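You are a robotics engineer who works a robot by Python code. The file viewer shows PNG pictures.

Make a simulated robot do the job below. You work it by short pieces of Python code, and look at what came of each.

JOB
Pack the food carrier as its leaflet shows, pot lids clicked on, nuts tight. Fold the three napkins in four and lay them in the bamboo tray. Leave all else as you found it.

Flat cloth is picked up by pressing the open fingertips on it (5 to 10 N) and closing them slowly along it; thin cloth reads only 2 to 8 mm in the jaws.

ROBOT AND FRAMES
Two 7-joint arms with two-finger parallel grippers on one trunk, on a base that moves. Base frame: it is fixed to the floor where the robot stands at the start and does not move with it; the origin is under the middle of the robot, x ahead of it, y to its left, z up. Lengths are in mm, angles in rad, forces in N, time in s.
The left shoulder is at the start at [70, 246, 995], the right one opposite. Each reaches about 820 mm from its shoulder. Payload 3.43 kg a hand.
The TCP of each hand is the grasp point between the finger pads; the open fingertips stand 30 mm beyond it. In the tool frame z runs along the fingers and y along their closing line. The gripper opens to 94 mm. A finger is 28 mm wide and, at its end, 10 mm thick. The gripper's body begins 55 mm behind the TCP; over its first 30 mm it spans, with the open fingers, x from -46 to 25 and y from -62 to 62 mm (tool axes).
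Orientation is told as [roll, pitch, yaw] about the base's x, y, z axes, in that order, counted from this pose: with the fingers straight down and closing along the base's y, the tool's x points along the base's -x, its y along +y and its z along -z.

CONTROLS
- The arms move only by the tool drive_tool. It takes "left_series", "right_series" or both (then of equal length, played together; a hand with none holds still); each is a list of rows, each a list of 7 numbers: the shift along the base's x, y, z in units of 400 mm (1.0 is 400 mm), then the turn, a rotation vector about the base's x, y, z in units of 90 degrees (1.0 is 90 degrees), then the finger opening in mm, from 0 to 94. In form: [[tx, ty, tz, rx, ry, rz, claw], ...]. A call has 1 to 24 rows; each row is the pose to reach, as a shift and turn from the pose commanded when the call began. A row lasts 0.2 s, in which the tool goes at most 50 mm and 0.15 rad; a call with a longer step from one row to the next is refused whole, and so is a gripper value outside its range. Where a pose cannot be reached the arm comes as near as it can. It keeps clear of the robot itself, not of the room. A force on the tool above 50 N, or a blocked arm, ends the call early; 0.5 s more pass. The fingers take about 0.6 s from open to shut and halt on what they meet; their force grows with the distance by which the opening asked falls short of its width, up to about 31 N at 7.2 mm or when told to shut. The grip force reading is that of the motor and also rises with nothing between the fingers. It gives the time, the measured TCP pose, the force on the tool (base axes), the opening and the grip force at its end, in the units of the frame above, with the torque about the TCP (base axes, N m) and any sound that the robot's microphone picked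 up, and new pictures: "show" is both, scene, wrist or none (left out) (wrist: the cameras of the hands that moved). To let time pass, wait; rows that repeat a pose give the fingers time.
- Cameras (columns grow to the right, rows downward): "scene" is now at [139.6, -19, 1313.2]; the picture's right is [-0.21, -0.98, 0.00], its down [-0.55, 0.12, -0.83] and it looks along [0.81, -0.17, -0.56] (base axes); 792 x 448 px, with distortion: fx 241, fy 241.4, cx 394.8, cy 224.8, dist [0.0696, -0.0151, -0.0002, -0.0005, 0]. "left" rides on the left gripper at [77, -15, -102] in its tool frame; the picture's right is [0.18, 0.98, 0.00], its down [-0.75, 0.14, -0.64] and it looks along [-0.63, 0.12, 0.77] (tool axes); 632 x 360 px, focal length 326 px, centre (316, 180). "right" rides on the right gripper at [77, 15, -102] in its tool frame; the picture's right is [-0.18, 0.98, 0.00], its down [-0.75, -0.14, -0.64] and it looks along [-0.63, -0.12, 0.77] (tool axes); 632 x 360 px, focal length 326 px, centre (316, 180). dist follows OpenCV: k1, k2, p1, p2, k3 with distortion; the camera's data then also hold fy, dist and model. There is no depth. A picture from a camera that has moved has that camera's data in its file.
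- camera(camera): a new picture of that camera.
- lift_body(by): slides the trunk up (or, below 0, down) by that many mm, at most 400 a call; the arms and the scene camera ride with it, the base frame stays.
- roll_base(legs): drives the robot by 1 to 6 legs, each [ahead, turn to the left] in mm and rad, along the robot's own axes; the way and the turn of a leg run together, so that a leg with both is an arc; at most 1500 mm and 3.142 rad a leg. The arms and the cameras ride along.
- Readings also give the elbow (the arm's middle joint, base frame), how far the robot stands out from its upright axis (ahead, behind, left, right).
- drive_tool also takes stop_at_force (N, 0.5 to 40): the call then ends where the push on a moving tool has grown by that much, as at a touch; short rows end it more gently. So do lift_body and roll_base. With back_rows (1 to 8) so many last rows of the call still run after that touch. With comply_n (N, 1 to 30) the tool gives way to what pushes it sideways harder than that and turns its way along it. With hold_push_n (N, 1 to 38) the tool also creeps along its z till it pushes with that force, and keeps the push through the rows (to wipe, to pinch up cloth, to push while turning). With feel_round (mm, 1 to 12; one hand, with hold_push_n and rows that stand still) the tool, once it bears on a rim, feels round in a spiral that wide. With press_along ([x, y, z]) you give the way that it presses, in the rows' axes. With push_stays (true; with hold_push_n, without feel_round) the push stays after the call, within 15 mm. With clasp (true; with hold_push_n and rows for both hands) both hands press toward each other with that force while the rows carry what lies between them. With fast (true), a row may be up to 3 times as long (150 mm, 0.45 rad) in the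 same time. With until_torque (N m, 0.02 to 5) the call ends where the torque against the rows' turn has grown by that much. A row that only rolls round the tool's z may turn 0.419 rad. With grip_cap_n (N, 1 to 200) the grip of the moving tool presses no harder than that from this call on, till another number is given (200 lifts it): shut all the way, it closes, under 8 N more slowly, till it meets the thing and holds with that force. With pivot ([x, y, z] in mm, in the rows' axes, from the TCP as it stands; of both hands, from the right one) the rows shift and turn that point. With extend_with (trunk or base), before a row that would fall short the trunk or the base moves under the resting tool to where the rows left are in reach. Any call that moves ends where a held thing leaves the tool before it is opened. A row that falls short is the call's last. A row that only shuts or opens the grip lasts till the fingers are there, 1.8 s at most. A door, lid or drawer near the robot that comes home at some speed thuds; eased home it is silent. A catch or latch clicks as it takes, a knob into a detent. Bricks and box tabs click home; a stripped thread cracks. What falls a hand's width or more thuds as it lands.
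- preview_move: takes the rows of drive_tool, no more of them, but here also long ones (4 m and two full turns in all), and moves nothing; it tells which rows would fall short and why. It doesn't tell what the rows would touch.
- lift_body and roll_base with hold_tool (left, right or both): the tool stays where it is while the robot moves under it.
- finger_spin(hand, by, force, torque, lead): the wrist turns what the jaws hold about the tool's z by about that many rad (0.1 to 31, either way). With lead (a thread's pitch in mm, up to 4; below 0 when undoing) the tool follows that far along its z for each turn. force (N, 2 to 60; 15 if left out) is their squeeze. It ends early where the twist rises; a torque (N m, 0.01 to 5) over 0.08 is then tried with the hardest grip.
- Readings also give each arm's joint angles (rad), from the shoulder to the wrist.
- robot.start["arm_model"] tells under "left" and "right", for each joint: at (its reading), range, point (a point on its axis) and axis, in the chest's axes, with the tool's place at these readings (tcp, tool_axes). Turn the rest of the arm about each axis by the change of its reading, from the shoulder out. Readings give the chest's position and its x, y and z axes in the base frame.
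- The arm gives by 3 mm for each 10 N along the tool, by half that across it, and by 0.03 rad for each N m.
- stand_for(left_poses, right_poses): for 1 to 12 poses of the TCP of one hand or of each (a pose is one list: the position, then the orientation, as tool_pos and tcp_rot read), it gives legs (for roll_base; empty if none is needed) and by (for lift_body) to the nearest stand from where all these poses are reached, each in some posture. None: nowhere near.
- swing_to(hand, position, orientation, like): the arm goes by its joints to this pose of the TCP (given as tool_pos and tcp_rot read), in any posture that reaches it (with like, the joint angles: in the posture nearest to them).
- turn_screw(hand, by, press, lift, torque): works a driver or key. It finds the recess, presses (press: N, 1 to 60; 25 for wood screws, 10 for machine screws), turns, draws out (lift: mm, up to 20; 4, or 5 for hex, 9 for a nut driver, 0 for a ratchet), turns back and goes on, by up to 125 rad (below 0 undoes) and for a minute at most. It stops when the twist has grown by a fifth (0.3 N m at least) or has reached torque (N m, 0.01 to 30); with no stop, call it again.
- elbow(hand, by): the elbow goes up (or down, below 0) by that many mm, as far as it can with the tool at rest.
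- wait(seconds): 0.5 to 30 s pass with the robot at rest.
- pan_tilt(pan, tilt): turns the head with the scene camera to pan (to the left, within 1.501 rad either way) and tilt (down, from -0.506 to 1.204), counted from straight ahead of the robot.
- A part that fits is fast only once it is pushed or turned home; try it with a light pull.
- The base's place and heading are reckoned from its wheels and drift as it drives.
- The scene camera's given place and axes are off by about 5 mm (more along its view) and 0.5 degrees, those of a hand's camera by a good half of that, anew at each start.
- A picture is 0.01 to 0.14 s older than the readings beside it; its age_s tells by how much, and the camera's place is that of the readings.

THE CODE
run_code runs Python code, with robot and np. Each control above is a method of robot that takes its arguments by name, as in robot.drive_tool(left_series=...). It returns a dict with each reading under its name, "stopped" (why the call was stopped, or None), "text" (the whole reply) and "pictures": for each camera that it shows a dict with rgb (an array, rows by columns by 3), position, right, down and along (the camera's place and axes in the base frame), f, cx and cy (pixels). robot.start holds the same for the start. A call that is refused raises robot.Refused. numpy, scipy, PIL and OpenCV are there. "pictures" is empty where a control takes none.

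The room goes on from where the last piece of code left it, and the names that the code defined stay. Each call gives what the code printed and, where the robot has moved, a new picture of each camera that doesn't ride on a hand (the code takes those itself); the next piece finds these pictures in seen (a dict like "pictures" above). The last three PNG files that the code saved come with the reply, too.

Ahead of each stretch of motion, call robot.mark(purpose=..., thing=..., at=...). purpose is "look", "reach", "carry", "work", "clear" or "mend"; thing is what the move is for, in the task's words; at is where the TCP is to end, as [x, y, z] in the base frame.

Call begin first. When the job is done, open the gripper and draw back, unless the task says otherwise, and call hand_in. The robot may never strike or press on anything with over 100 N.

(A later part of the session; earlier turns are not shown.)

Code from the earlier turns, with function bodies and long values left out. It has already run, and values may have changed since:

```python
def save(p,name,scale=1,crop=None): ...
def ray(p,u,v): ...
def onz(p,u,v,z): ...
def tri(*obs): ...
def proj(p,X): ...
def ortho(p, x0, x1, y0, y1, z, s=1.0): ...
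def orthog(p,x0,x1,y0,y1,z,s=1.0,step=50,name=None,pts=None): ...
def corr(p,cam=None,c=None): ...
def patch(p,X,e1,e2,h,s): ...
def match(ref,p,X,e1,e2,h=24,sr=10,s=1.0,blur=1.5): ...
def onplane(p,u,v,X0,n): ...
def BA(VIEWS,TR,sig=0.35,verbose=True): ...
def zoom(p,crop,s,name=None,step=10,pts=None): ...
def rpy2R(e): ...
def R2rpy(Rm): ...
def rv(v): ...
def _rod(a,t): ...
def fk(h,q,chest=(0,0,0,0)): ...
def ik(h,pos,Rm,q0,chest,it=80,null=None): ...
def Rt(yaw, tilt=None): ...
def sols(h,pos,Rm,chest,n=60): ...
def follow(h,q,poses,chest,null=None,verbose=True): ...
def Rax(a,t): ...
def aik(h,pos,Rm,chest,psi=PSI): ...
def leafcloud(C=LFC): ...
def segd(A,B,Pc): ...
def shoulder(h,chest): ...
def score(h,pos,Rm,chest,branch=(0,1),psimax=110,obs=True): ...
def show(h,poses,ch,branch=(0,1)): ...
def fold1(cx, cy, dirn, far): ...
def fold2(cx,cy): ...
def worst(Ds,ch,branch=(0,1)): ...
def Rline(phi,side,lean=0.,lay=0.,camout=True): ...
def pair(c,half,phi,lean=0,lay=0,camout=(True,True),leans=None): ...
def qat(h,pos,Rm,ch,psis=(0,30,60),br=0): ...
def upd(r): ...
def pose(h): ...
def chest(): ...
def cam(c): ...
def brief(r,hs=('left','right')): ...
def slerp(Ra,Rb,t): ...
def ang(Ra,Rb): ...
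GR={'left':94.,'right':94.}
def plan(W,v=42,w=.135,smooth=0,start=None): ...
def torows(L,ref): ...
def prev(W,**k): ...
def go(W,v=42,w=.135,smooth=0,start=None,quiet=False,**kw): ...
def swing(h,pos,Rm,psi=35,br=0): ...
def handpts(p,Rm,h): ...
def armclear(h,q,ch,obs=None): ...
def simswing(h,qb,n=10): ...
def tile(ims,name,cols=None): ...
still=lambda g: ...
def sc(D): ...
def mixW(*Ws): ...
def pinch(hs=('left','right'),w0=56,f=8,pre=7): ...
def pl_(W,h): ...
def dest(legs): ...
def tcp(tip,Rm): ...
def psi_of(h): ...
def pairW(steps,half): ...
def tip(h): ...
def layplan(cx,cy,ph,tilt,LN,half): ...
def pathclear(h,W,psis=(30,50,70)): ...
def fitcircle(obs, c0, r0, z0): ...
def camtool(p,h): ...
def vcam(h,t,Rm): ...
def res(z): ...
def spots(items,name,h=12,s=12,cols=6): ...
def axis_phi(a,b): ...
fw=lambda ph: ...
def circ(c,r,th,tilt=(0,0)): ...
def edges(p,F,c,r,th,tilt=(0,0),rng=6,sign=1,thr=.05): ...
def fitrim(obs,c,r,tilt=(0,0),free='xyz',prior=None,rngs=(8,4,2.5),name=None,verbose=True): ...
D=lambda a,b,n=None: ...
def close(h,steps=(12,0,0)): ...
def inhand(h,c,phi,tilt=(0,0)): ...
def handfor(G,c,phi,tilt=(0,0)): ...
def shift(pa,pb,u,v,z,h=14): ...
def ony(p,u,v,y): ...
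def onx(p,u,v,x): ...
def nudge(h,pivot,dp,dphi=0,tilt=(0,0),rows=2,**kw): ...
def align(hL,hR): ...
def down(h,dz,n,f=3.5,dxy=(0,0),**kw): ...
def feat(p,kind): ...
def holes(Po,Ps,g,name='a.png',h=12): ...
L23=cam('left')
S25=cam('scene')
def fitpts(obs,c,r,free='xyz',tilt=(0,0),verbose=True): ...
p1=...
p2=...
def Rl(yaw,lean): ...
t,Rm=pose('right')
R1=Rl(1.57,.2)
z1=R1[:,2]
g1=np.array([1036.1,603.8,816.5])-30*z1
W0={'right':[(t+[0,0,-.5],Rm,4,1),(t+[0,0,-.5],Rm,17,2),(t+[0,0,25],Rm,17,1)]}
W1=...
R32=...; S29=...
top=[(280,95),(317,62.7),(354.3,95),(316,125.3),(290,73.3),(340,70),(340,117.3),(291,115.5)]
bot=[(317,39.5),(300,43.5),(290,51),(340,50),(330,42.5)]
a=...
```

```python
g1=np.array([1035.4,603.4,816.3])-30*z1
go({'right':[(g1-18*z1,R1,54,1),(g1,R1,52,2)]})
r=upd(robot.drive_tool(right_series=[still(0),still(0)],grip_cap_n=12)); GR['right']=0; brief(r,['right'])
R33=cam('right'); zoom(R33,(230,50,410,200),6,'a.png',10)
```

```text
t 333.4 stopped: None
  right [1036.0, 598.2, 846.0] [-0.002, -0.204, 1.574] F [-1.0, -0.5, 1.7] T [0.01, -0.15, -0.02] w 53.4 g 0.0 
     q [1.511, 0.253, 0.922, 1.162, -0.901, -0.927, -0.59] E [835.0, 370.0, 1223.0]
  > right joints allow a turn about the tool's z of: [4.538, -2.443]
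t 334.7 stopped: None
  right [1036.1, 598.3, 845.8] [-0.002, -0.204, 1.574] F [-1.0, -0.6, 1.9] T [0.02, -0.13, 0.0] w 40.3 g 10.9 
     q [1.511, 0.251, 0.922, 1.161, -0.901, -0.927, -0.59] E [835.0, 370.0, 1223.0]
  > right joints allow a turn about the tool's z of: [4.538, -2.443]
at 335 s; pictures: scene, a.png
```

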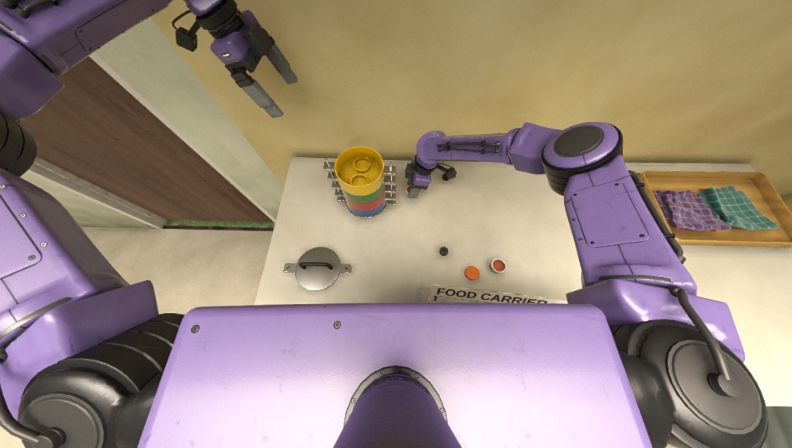

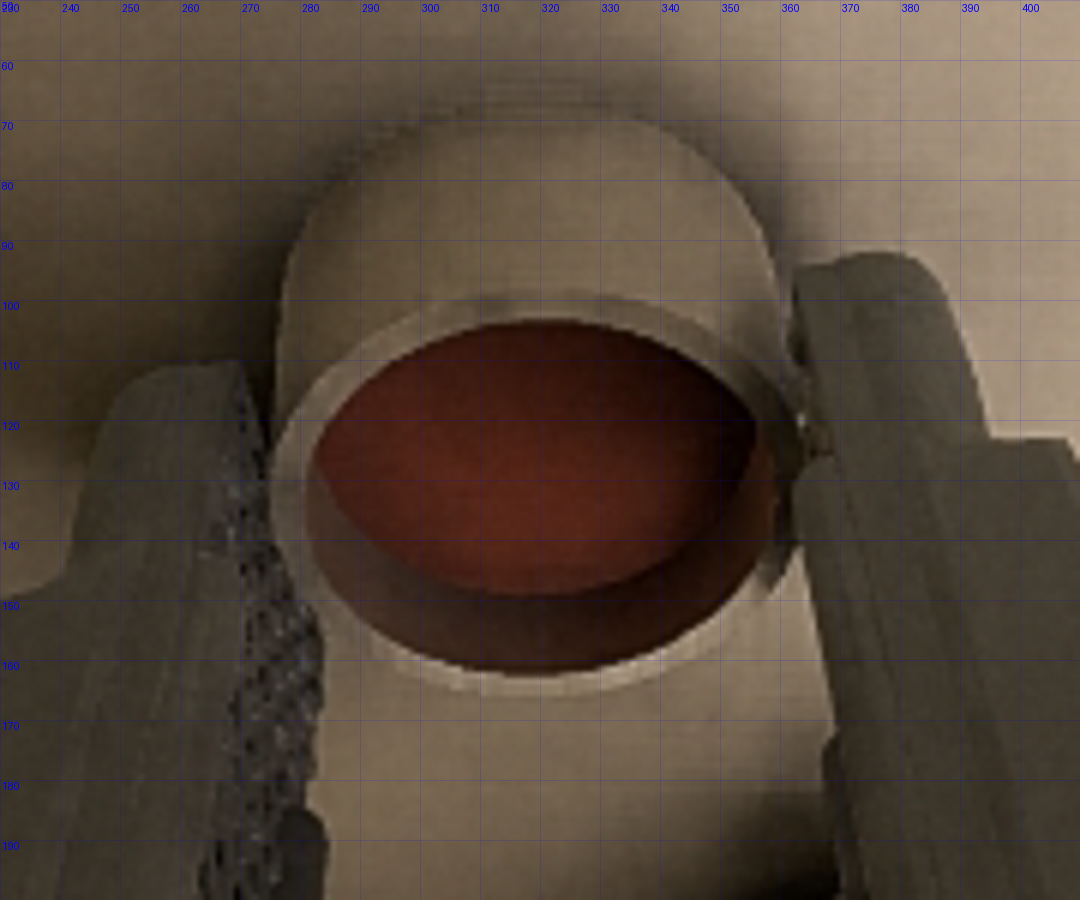

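```python
a=fitpts([(R33,[(275,131),(320,98),(319,166.3),(290,108.7),(350,108.3),(350,154.7),(295,159.5)],0,0),(R33,[(280.8,131),(320,103),(319,162.6),(359,133)],-2.45,0)],[1035.4,603.4,823.8],20.8,free='xyz')
G1=inhand('right',a[:3],0.); print(G1[0])
t,Rm=pose('right')
def hp(G,c,dphi): return handfor(G,c,dphi)
dF=-0.068-1.574
cFar=np.array([1034.2,759.5,975.3]); cNear=np.array([972.3,763.7,975.3])
pts=[(a[:3]+[0,-3,30],0,2),(a[:3]+[0,-20,130],-.25,1),(np.array([1030,610,1045.]),-.65,1),(np.array([1028,680,1075.]),-1.15,1),(cFar+[-3,-12,80],dF+.06,1),(cFar+[0,0,50],dF,1),(cFar+[0,0,22],dF,2)]
W={'right':[hp(G1,c,d)+(0,n) for c,d,n in pts]}
print([np.round(w[0]) for w in W['right']])
prev(W,v=36,w=.11)
```

```text
fit [1034.61  605.53  820.53   20.8 ] [0.0, 0.0] res [-0.1, 1.1, 1.3, -0.4, -1.1, -0.6, -0.7, -0.4, 0.9, 0.8, -0.1]
[-1.97  1.52 26.21]
[array([1036.,  595.,  876.]), array([1034.,  578.,  976.]), array([1027.,  603., 1070.]), array([1022.,  676., 1100.]), array([1024.,  746., 1081.]), array([1027.,  759., 1051.]), array([1027.,  759., 1023.])]
preview 21 rows: every row is in reach
at 335 s; pictures: scene
```

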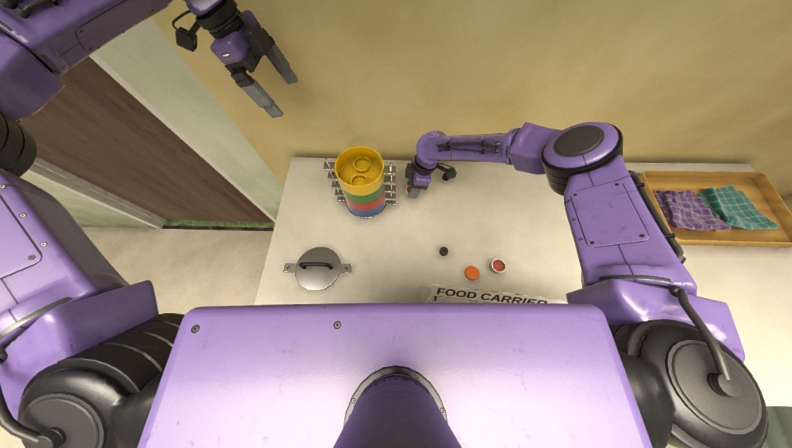

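```python
potpx=[(R33,[(275,131),(320,98),(319,166.3),(290,108.7),(350,108.3),(350,154.7),(295,159.5)],0,0),(R33,[(280.8,131),(320,103),(319,162.6),(359,133)],-2.45,0)]
a=fitpts(potpx,[1035.4,603.4,823.8],20.8,free='xyr')
G1=inhand('right',a[:3],0.); print(G1[0])
pts=[(a[:3]+[0,-3,30],0,2),(a[:3]+[0,-20,130],-.2,1),(np.array([1030,605,1045.]),-.6,1),(np.array([1028,680,1075.]),-1.15,1),(cFar+[-3,-12,80],dF+.06,1),(cFar+[0,0,50],dF,1),(cFar+[0,0,22],dF,2)]
W={'right':[hp(G1,c,d)+(0,n) for c,d,n in pts]}
robot.mark(purpose='carry',thing='first pot into the far ring of the yellow tin',at=hp(G1,cFar,dF)[0].tolist())
go(W,v=36,w=.11)
R34=cam('right'); L34=cam('left'); S30=cam('scene')
t,Rm=pose('right'); pc=t+Rm@G1[0]; print(pc)
th=np.linspace(0,6.28,60)
zoom(R34,(200,10,440,200),5,'a.png',20,pts=np.r_[proj(R34,circ(np.r_[cFar[:2],963.6],22.1,th,(0,0))),proj(R34,circ(pc,20.8,th,(0,0))),proj(R34,circ(pc-[0,0,23.8],20.8,th,(0,0)))])
zoom(L34,(255,40,355,140),10,'b.png',10,pts=np.r_[proj(L34,circ(np.r_[cFar[:2],963.6],22.1,th,(0,0))),proj(L34,circ(pc,20.8,th,(0,0))),proj(L34,circ(pc-[0,0,23.8],20.8,th,(0,0)))])
```

```text
fit [1034.22  602.44  823.8    20.22] [0.0, 0.0] res [-0.1, 1.1, 1.2, -0.5, -1.1, -0.6, -0.8, -0.3, 1.0, 0.8, -0.0]
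[ 0.4   1.91 22.38]
t 339.5 stopped: None
  right [1029.7, 757.7, 1019.2] [-0.002, -0.201, -0.066] F [-1.0, -0.6, -0.7] T [0.08, -0.15, 0.05] w 40.3 g 11.5 
     q [1.97, -0.267, 0.791, 1.108, -0.62, -1.157, 1.484] E [809.0, 516.0, 1346.0]
  > right joints allow a turn about the tool's z of: [0.873, -4.712]
[1033.89  759.29  997.19]
at 340 s; pictures: scene, a.png, b.png
```

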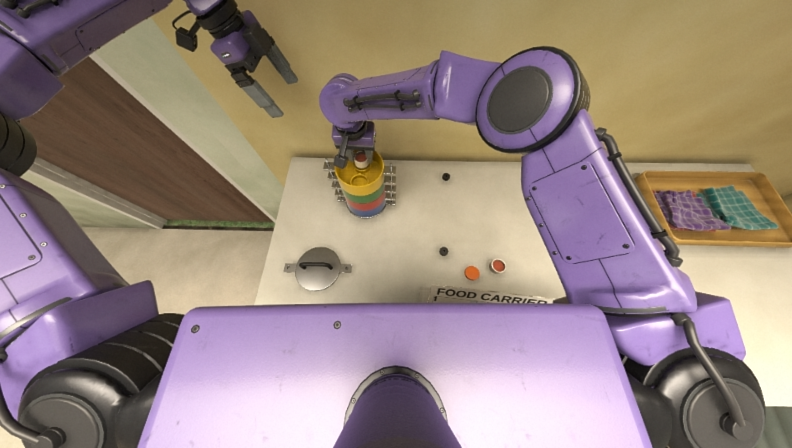

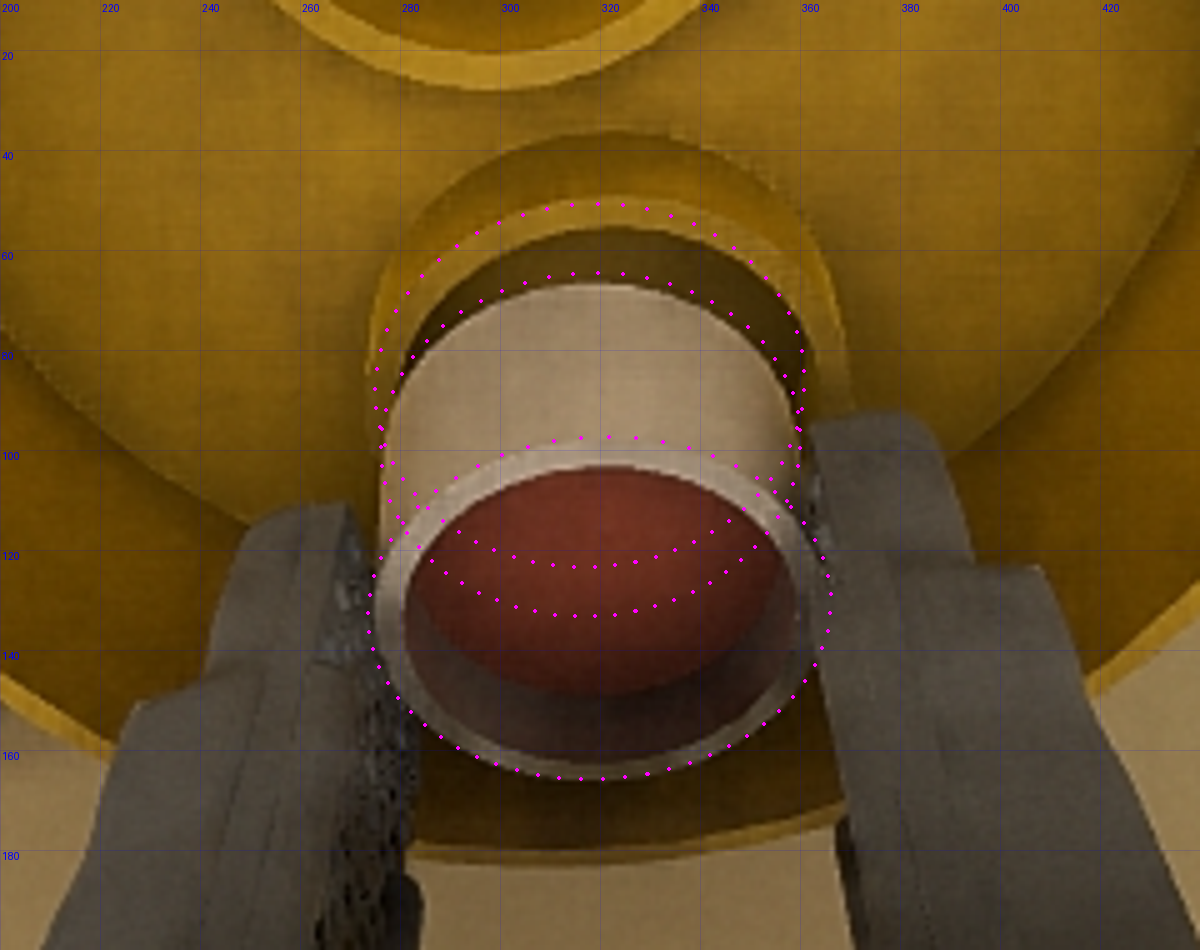

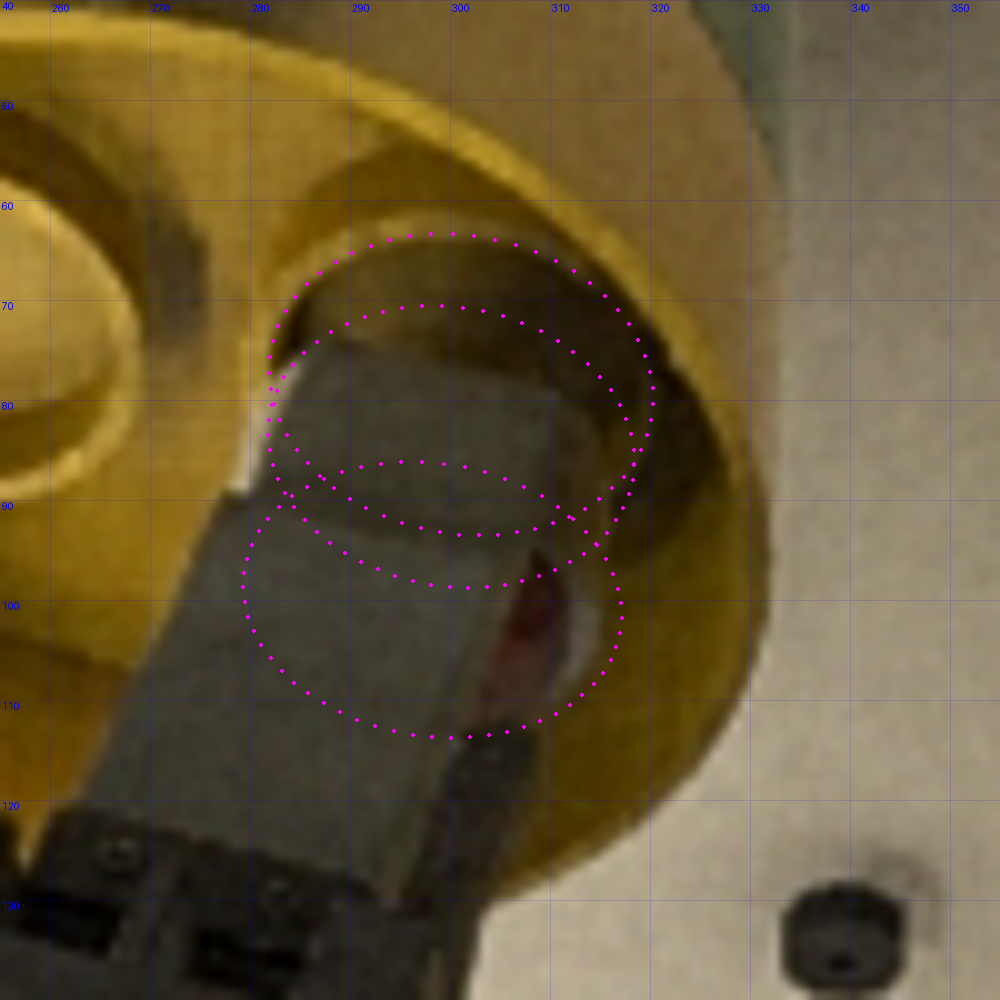

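```python
rg=fitpts([(R34,[(322,55.5),(300,60),(285,72),(345,61),(357,72),(362,81)],22.1-25.3,0),(R34,[(322,49),(300,53),(280,69),(350,57),(364,71),(273,87)],0,0),(R34,[(322,36),(300,40),(345,41),(284,52),(360,53)],0,-12)],[1034.2,759.5,963.6],25.3,free='xy')
pb=fitpts([(R34,[(318,66.5),(300,70),(283,82),(340,72),(355,84)],0,0)],pc-[0,0,23.8],20.4,free='xy')
pt_=fitpts([(R34,[(275,131),(320,98),(319,166),(290,108.7),(350,108.3),(350,154.7),(295,159.5)],0,0)],pc,20.4,free='xy')
print('ring-pot',rg[:2]-pb[:2],rg[:2]-pt_[:2])
a=fitpts([(L34,[(315,102),(313.5,107),(313,96.5)],0,0)],pc,20.4,free='x'); print(a[:2]-cFar[:2])
a=fitpts([(L34,[(280,81),(284,75.5)],0,0),(L34,[(316,85)],0,0)],pc-[0,0,23.8],20.4,free='x'); print(a[:2]-cFar[:2])
```

```text
fit [1036.75  760.38  963.6    25.3 ] [0.0, 0.0] res [-0.2, 0.4, 0.4, -0.1, -0.5, 0.0, -0.1, 0.3, -0.3, -0.7, -0.7, -0.7, -0.1, 0.3, 0.6, -0.3, 1.0]
fit [1034.33  758.91  973.39   20.4 ] [0.0, 0.0] res [-0.1, 0.0, 0.4, -0.6, 0.7]
fit [1034.13  759.12  997.19   20.4 ] [0.0, 0.0] res [-0.5, 0.7, 0.3, -0.8, -1.5, -1.3, -1.3]
ring-pot [2.42 1.47] [2.62 1.27]
fit [1031.73  759.29  997.19   20.4 ] [0.0, 0.0] res [0.2, 0.4, -0.6]
[-2.47 -0.21]
fit [1031.56  759.29  973.39   20.4 ] [0.0, 0.0] res [0.3, -0.4, 0.0]
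[-2.64 -0.21]
at 340 s; pictures: none, as the robot has not moved
```

```python
nudge('right',pc,[2.5,1.4,-4],0)
r=down('right',22,9,f=3.5)
R35=cam('right'); L35=cam('left'); t,Rm=pose('right'); pc=t+Rm@G1[0]; print(pc)
zoom(R35,(200,10,440,200),5,'a.png',20); zoom(L35,(215,30,355,140),8,'b.png',10)
```

```text
t 340.3 stopped: None
  right [1032.1, 758.9, 1015.9] [-0.002, -0.201, -0.066] F [-0.8, -0.9, -1.2] T [0.13, -0.14, 0.04] w 40.3 g 10.4 
     q [1.957, -0.276, 0.787, 1.086, -0.618, -1.159, 1.477] E [809.0, 518.0, 1341.0]
  > right joints allow a turn about the tool's z of: [0.873, -4.712]
t 342.8 stopped: stopped in row 9 (right hand): the force on the tool changed by as much as was asked; the commanded pose now lies on the row's line, as far along as the tool got
  right [1032.3, 759.5, 997.2] [-0.002, -0.201, -0.066] F [-0.9, -1.3, -0.1] T [0.18, -0.12, 0.06] w 40.3 g 11.1 
     q [1.92, -0.295, 0.759, 1.065, -0.632, -1.126, 1.468] E [811.0, 523.0, 1331.0]
  > right joints allow a turn about the tool's z of: [0.698, -4.712]
  > stopped in row 9 (right hand): the force on the tool changed by as much as was asked; the commanded pose now lies on the row's line, as far along as the tool got
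[1036.49  761.09  975.19]
at 343 s; pictures: scene, a.png, b.png
```

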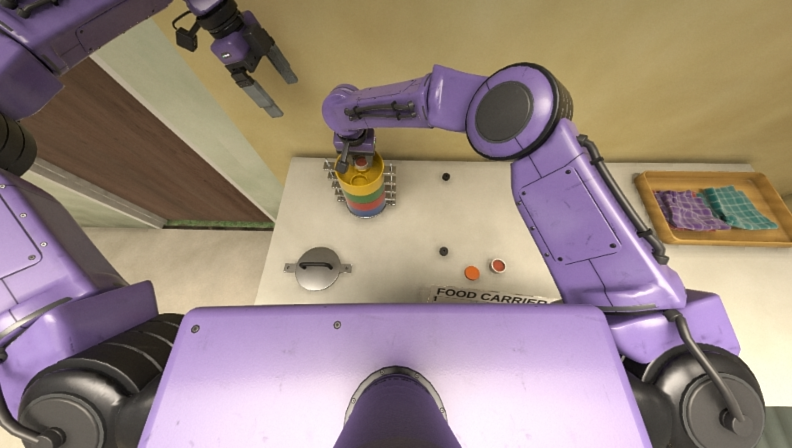

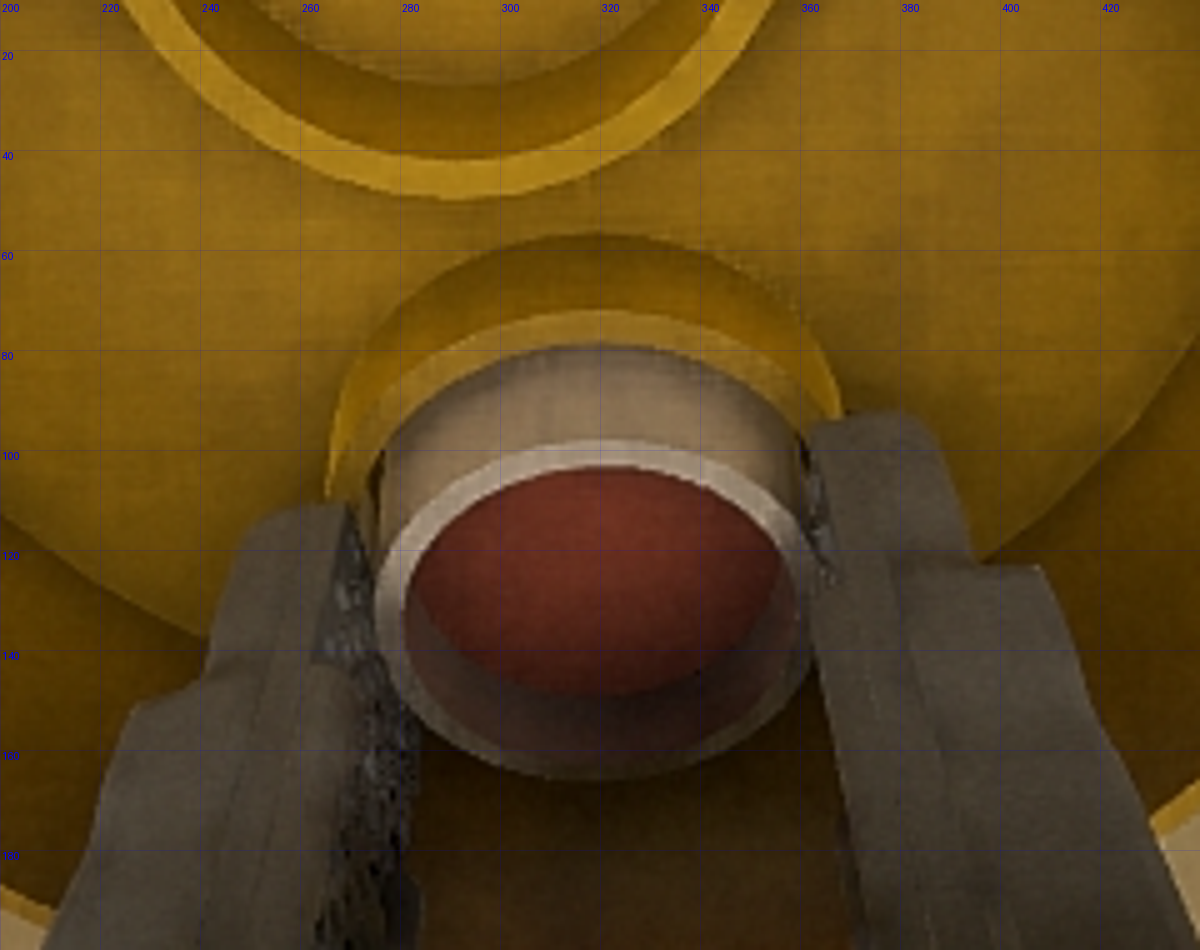

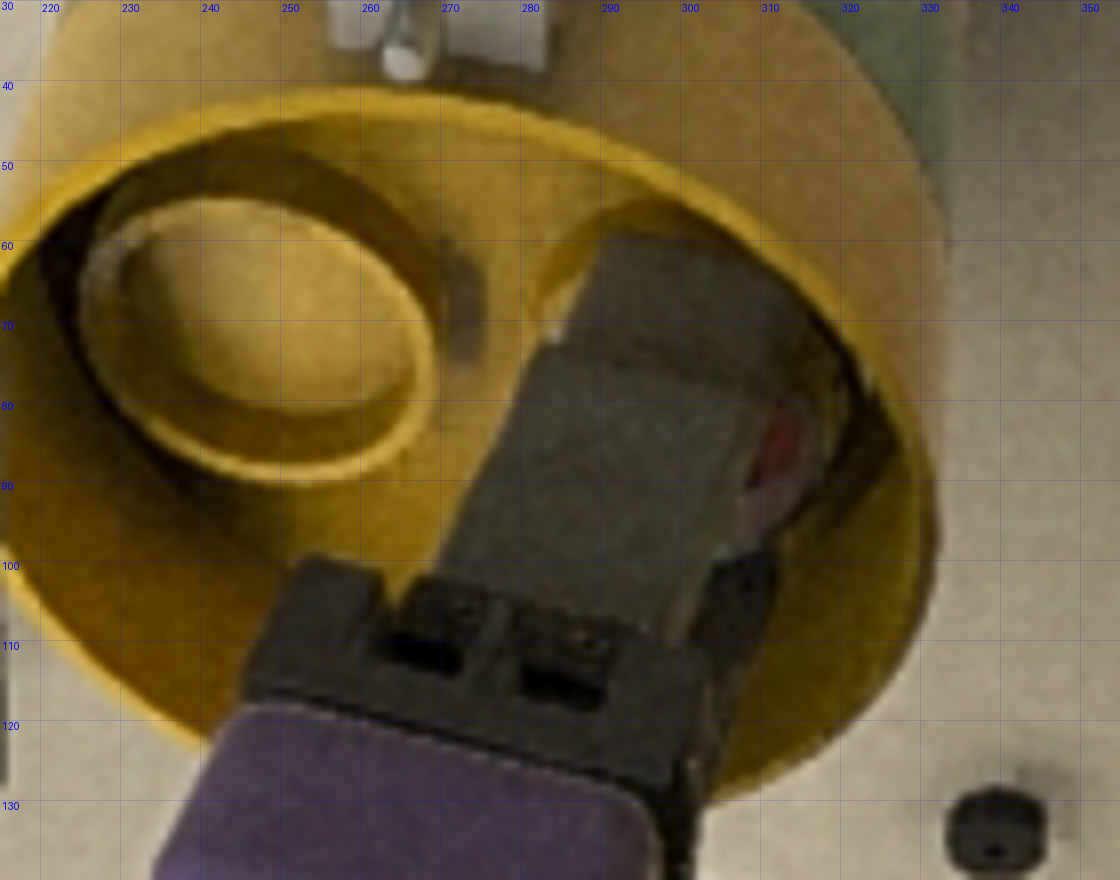

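```python
t,Rm=pose('right')
R2=Rt(-.068); g2=np.array([768.8,351.8,846.])
W0={'right':[(t,Rm,48,2),(t+[-3,0,30],Rm,48,1),(t+[-8,0,66],Rm,48,1)]}
W1={'right':[(t+[-50,-50,90],Rl(-.068,.15),50),(np.array([890,540,1040.]),Rl(-.068,.05),54),(np.array([815,400,940.]),R2,56),(g2+[0,0,45],R2,56)]}
print(pathclear('right',W1,(0,20,40,60,80)))
if prev(mixW(W0,W1)):
    robot.mark(purpose='clear',thing='first pot',at=(t+[-8,0,66]).tolist())
    go(W0,quiet=True)
    R36=cam('right'); L36=cam('left')
    robot.mark(purpose='reach',thing='second pot',at=g2.tolist())
    go(W1,smooth=1)
    R37=cam('right'); L37=cam('left'); S31=cam('scene'); save(R37,'a.png'); save(R36,'b.png'); u,v=proj(R37,p2[:3])[0]; print(u,v)
    zoom(R37,(int(u)-55,max(0,int(v)-65),int(u)+55,int(v)+45),9,'c.png',10)
```

```text
Traceback (most recent call last):
  File "code141", line 5, in <module>
    print(pathclear('right',W1,(0,20,40,60,80)))
          ~~~~~~~~~^^^^^^^^^^^^^^^^^^^^^^^^^^^^
  File "code63", line 5, in pathclear
    Q=qat(h,wp[0],wp[1],chest(),psis); out.append(None if Q is None else [round(min(armclear(h,q,chest())[:2])) for q in Q])
  File "code17", line 3, in qat
    r=aik(h,pos,Rm,ch,np.radians(np.array(psis,float)))
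  File "code14", line 15, in aik
    a=np.linalg.norm(E0); F=W0-E0; b=np.linalg.norm(F)
                            ~~^~~
TypeError: unsupported operand type(s) for -: 'dict' and 'float'
at 343 s; pictures: none, as the robot has not moved
```

```python
W0=np.array([0,0,-624.05])
t,Rm=pose('right')
Rv=Rt(-.068); g2=np.array([768.8,351.8,846.])
Wa={'right':[(t,Rm,48,2),(t+[-3,0,30],Rm,48,1),(t+[-8,0,66],Rm,48,1)]}
Wb={'right':[(t+[-50,-50,90],Rl(-.068,.15),50),(np.array([890,540,1040.]),Rl(-.068,.05),54),(np.array([815,400,940.]),Rv,56),(g2+[0,0,45],Rv,56)]}
pcs=pathclear('right',Wb,(0,20,40,60,80)); print(pcs, pathclear('right',{'right':[(g2,Rv)]},(0,20,40,60,80)))
ok=prev(mixW(Wa,Wb))
```

```text
[[154, 154, 154, 153, 143], [142, 142, 142, 143, 143], [75, 75, 75, 75, 75], [46, 46, 46, 46, 46]] [[70, 70, 70, 60, 26]]
preview 18 rows: every row is in reach
at 343 s; pictures: scene
```

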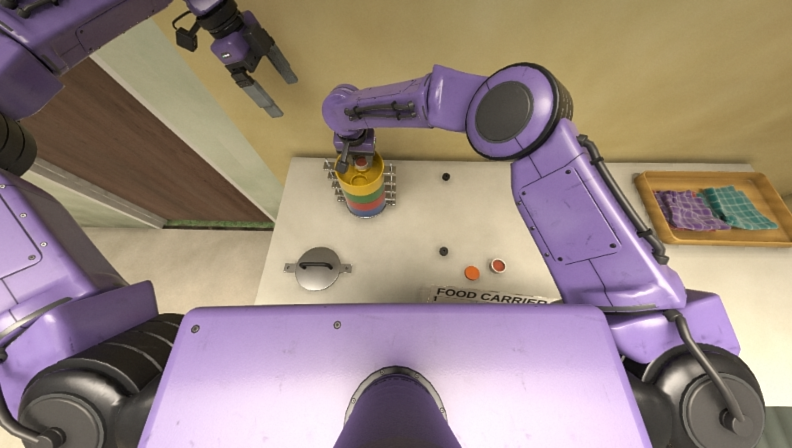

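```python
robot.mark(purpose='clear',thing='first pot',at=(t+[-8,0,66]).tolist())
go(Wa,quiet=True)
R36=cam('right'); L36=cam('left')
robot.mark(purpose='reach',thing='second pot',at=g2.tolist())
go(Wb,smooth=1)
R37=cam('right'); L37=cam('left'); S31=cam('scene'); save(R37,'a.png'); save(R36,'b.png'); u,v=proj(R37,p2[:3])[0]; print(u,v,psi_of('right'))
zoom(R37,(int(u)-55,max(0,int(v)-65),int(u)+55,int(v)+45),9,'c.png',10)
```

```text
t 347.6 stopped: None
  right [768.4, 350.9, 890.8] [0.002, -0.005, -0.061] F [0.0, -0.2, 0.4] T [0.02, 0.0, 0.0] w 57.2 g 0.2 
     q [2.36, 0.78, -0.103, 2.384, -1.88, -0.564, 1.611] E [716.0, 212.0, 1382.0]
  > right joints allow a turn about the tool's z of: [1.571, -5.585]
317.6333608058571 94.53442718306917 32.0
at 348 s; pictures: scene, a.png, b.png, c.png
```

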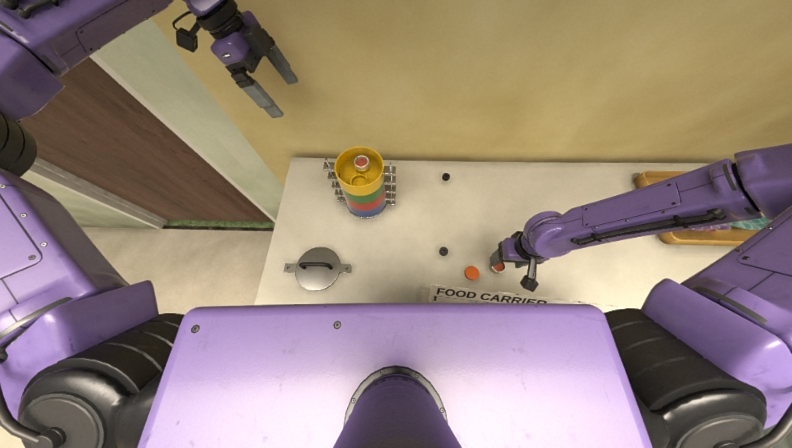

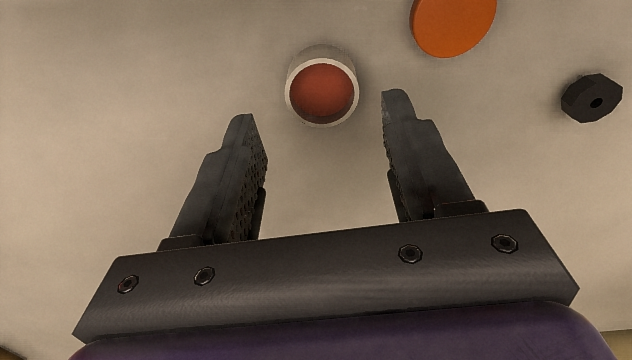

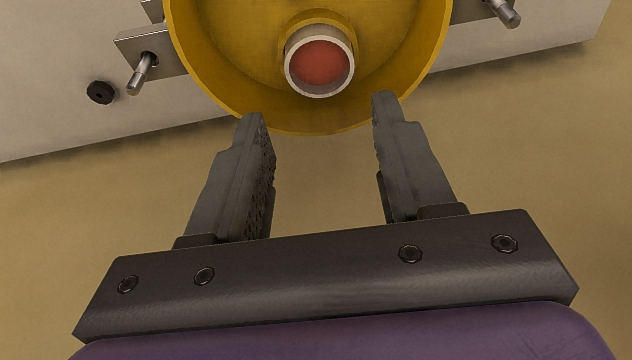

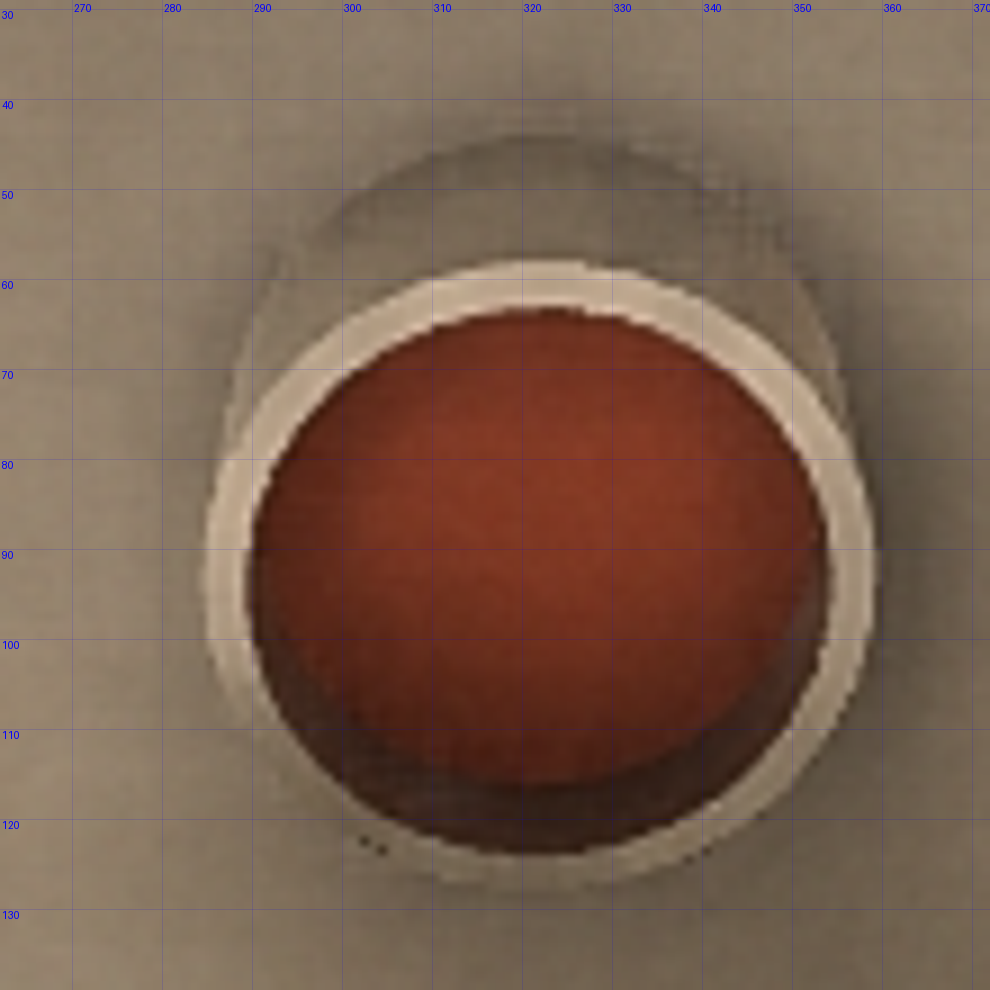

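```python
a=fitpts([(R37,[(284.7,93),(322,57.8),(359.3,93),(322,127.7),(296,68.5),(348,68),(348,118)],0,0),(R37,[(289.3,93),(322,63),(354.3,93),(322,124)],-2.45,0)],[768.8,351.8,823.8],20.6,free='xyr')
g2=np.array([a[0],a[1]-1.0,845.3])
go({'right':[(g2+[0,0,18],Rv,54,1),(g2,Rv,52,2)]})
r=upd(robot.drive_tool(right_series=[still(0),still(0)])); GR['right']=0; brief(r,['right'])
R38=cam('right'); zoom(R38,(230,50,410,200),6,'a.png',10)
```

```text
fit [770.22 353.89 823.8   20.79] [0.0, 0.0] res [0.1, 0.4, 0.2, 0.0, -0.1, -0.1, 0.4, -0.1, -0.1, -0.4, -0.1]
t 348.8 stopped: None
  right [770.6, 352.8, 845.5] [-0.003, 0.005, -0.07] F [0.0, -0.2, 0.1] T [0.03, -0.02, 0.01] w 53.2 g 0.1 
     q [2.115, 0.836, 0.037, 2.267, -1.99, -0.606, 1.703] E [734.0, 204.0, 1334.0]
  > right joints allow a turn about the tool's z of: [1.396, -5.76]
t 350.4 stopped: None
  right [770.8, 352.9, 845.5] [-0.003, 0.005, -0.07] F [-0.4, -0.3, 0.6] T [0.05, -0.05, 0.01] w 40.1 g 11.0 
     q [2.114, 0.834, 0.037, 2.265, -1.988, -0.604, 1.702] E [734.0, 204.0, 1334.0]
  > right joints allow a turn about the tool's z of: [1.396, -5.76]
at 350 s; pictures: scene, a.png
```

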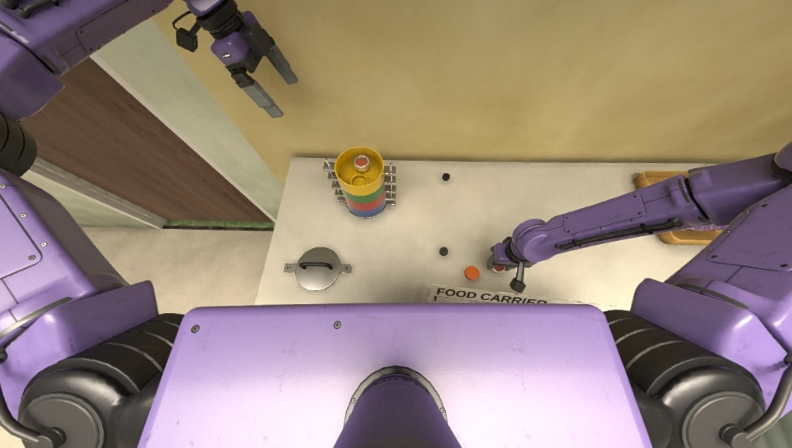

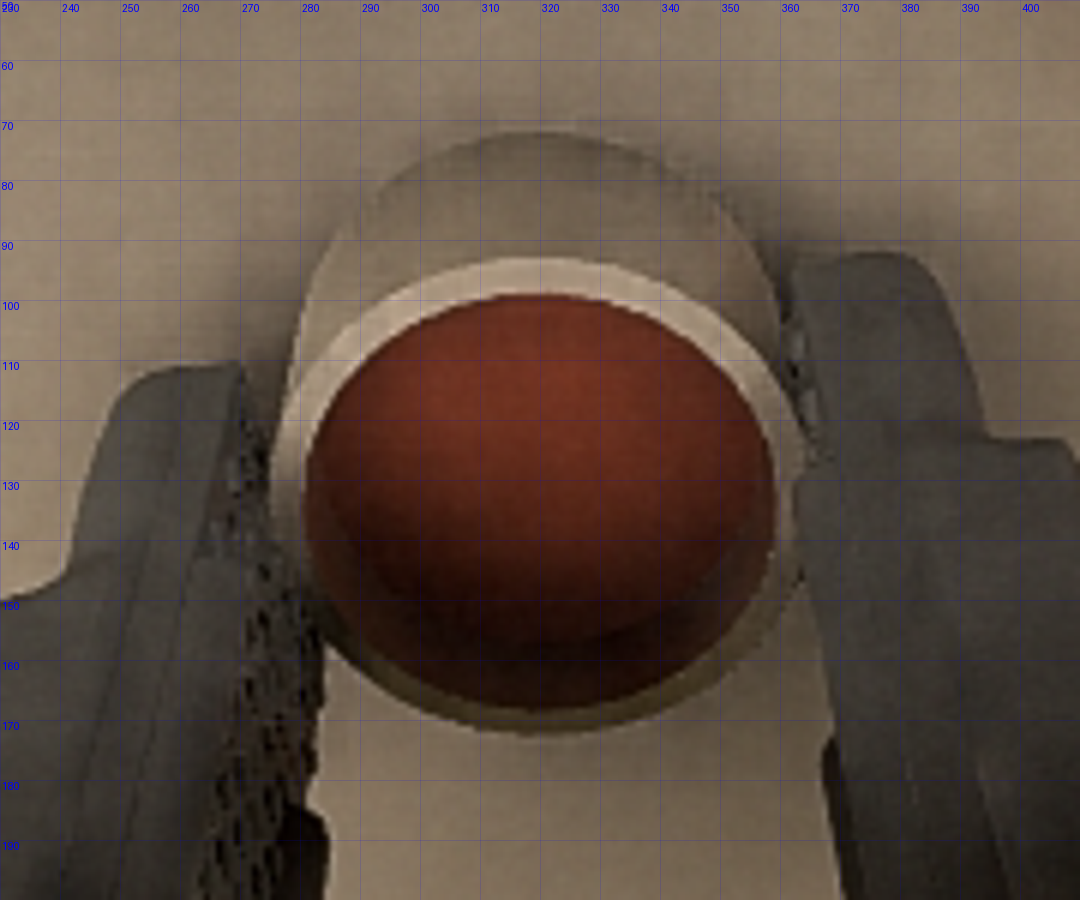

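```python
potpx=[(R38,[(275,133),(320,92.8),(320,172.6),(290,104.5),(350,104),(350,161),(295,165)],0,0),(R38,[(280.6,133),(320,98.8),(320,168.3),(359.3,133)],-2.45,0)]
a=fitpts(potpx,[770.2,353.9,823.8],20.6,free='xyr')
G2=inhand('right',a[:3],0.); print(G2[0])
cNearR=np.array([974.6,764.7,975.3])
pts=[(a[:3]+[3,0,28],0,2),(a[:3]+[55,40,115],0,1),(np.array([890,540,1035.]),0,1),(np.array([945,690,1075.]),0,1),(cNearR+[-4,-10,80],0,1),(cNearR+[0,0,50],0,1),(cNearR+[0,0,21],0,2)]
W={'right':[hp(G2,c,d)+(0,n) for c,d,n in pts]}
print(pathclear('right',W,(20,40)))
if prev(W,v=38):
    robot.mark(purpose='carry',thing='second pot into the near ring of the yellow tin',at=hp(G2,cNearR,0)[0].tolist())
    go(W,v=38,w=.11)
    R39=cam('right'); L39=cam('left')
    t,Rm=pose('right'); pc=t+Rm@G2[0]; print(pc)
    zoom(R39,(200,10,440,200),5,'a.png',20,pts=np.r_[proj(R39,circ(np.r_[cNearR[:2],963.6],22.1,th,(0,0))),proj(R39,circ(pc-[0,0,23.8],20.4,th,(0,0)))])
    zoom(L39,(205,35,305,135),10,'b.png',10,pts=np.r_[proj(L39,circ(np.r_[cNear[:2],963.6],22.1,th,(0,0))),proj(L39,circ(pc+cNear-cNearR,20.4,th,(0,0)))])
```

```text
fit [770.28 354.72 823.8   20.29] [0.0, 0.0] res [-0.2, 1.0, 0.9, -0.6, -0.4, -0.6, -0.2, -0.3, 0.6, 0.6, -0.4]
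[ 0.54  1.85 21.7 ]
[[61, 61], [82, 82], [155, 155], [155, 155], [155, 154], [155, 154], [154, 153]]
preview 20 rows: every row is in reach
t 354.9 stopped: None
  right [975.0, 763.7, 1018.3] [-0.005, 0.003, -0.071] F [-0.3, -0.2, 0.0] T [0.02, -0.06, 0.01] w 40.1 g 11.2 
     q [2.021, -0.274, 0.787, 1.18, -0.356, -1.23, 1.435] E [804.0, 518.0, 1358.0]
  > right joints allow a turn about the tool's z of: [0.698, -4.887]
[974.52 765.48 996.6 ]
at 355 s; pictures: scene, a.png, b.png
```

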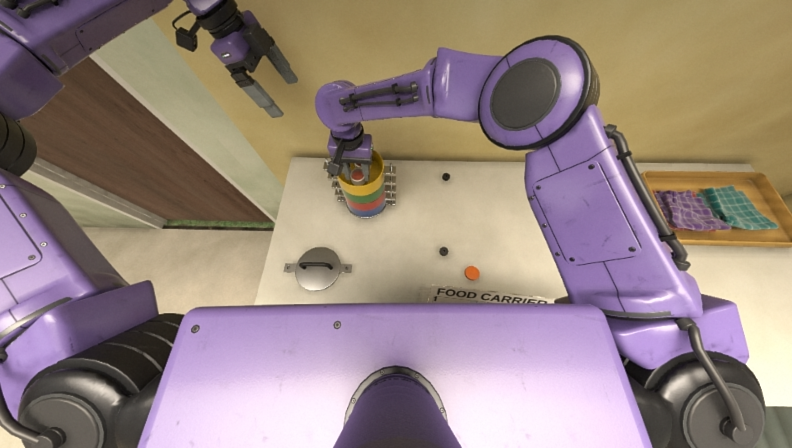

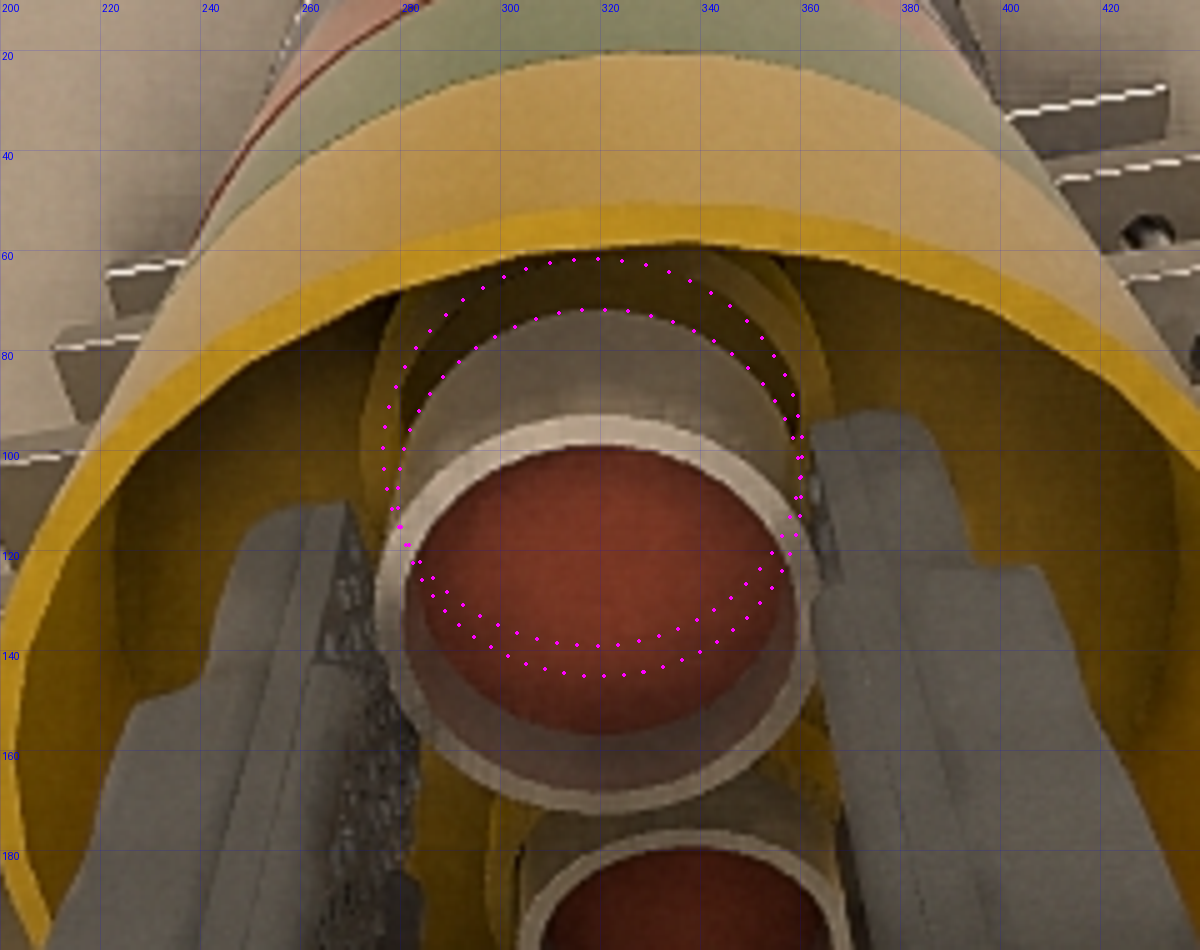

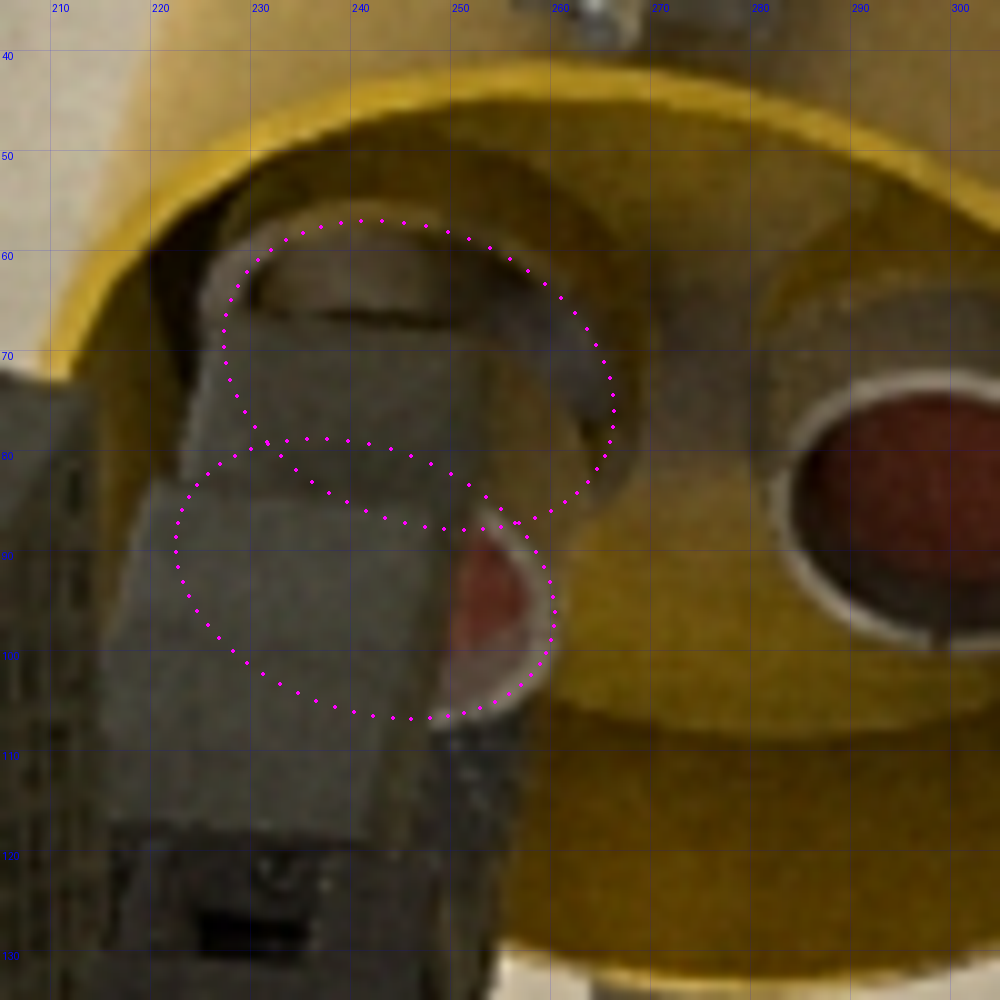

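```python
r=down('right',25,10,f=3.5)
R40=cam('right'); L40=cam('left'); t,Rm=pose('right'); pc=t+Rm@G2[0]; print(pc)
zoom(R40,(200,10,440,230),5,'a.png',20); zoom(R37,(400,0,632,135),6,'b.png',10)
```

```text
t 357.6 stopped: stopped in row 10 (right hand): the force on the tool changed by as much as was asked; the commanded pose now lies on the row's line, as far along as the tool got
  right [974.7, 763.8, 996.9] [-0.005, 0.003, -0.071] F [0.1, -0.4, 0.7] T [0.05, -0.04, 0.01] w 40.1 g 10.7 
     q [1.983, -0.295, 0.756, 1.164, -0.374, -1.189, 1.421] E [806.0, 523.0, 1347.0]
  > right joints allow a turn about the tool's z of: [0.524, -4.887]
  > stopped in row 10 (right hand): the force on the tool changed by as much as was asked; the commanded pose now lies on the row's line, as far along as the tool got
[974.22 765.58 975.2 ]
at 358 s; pictures: scene, a.png, b.png
```

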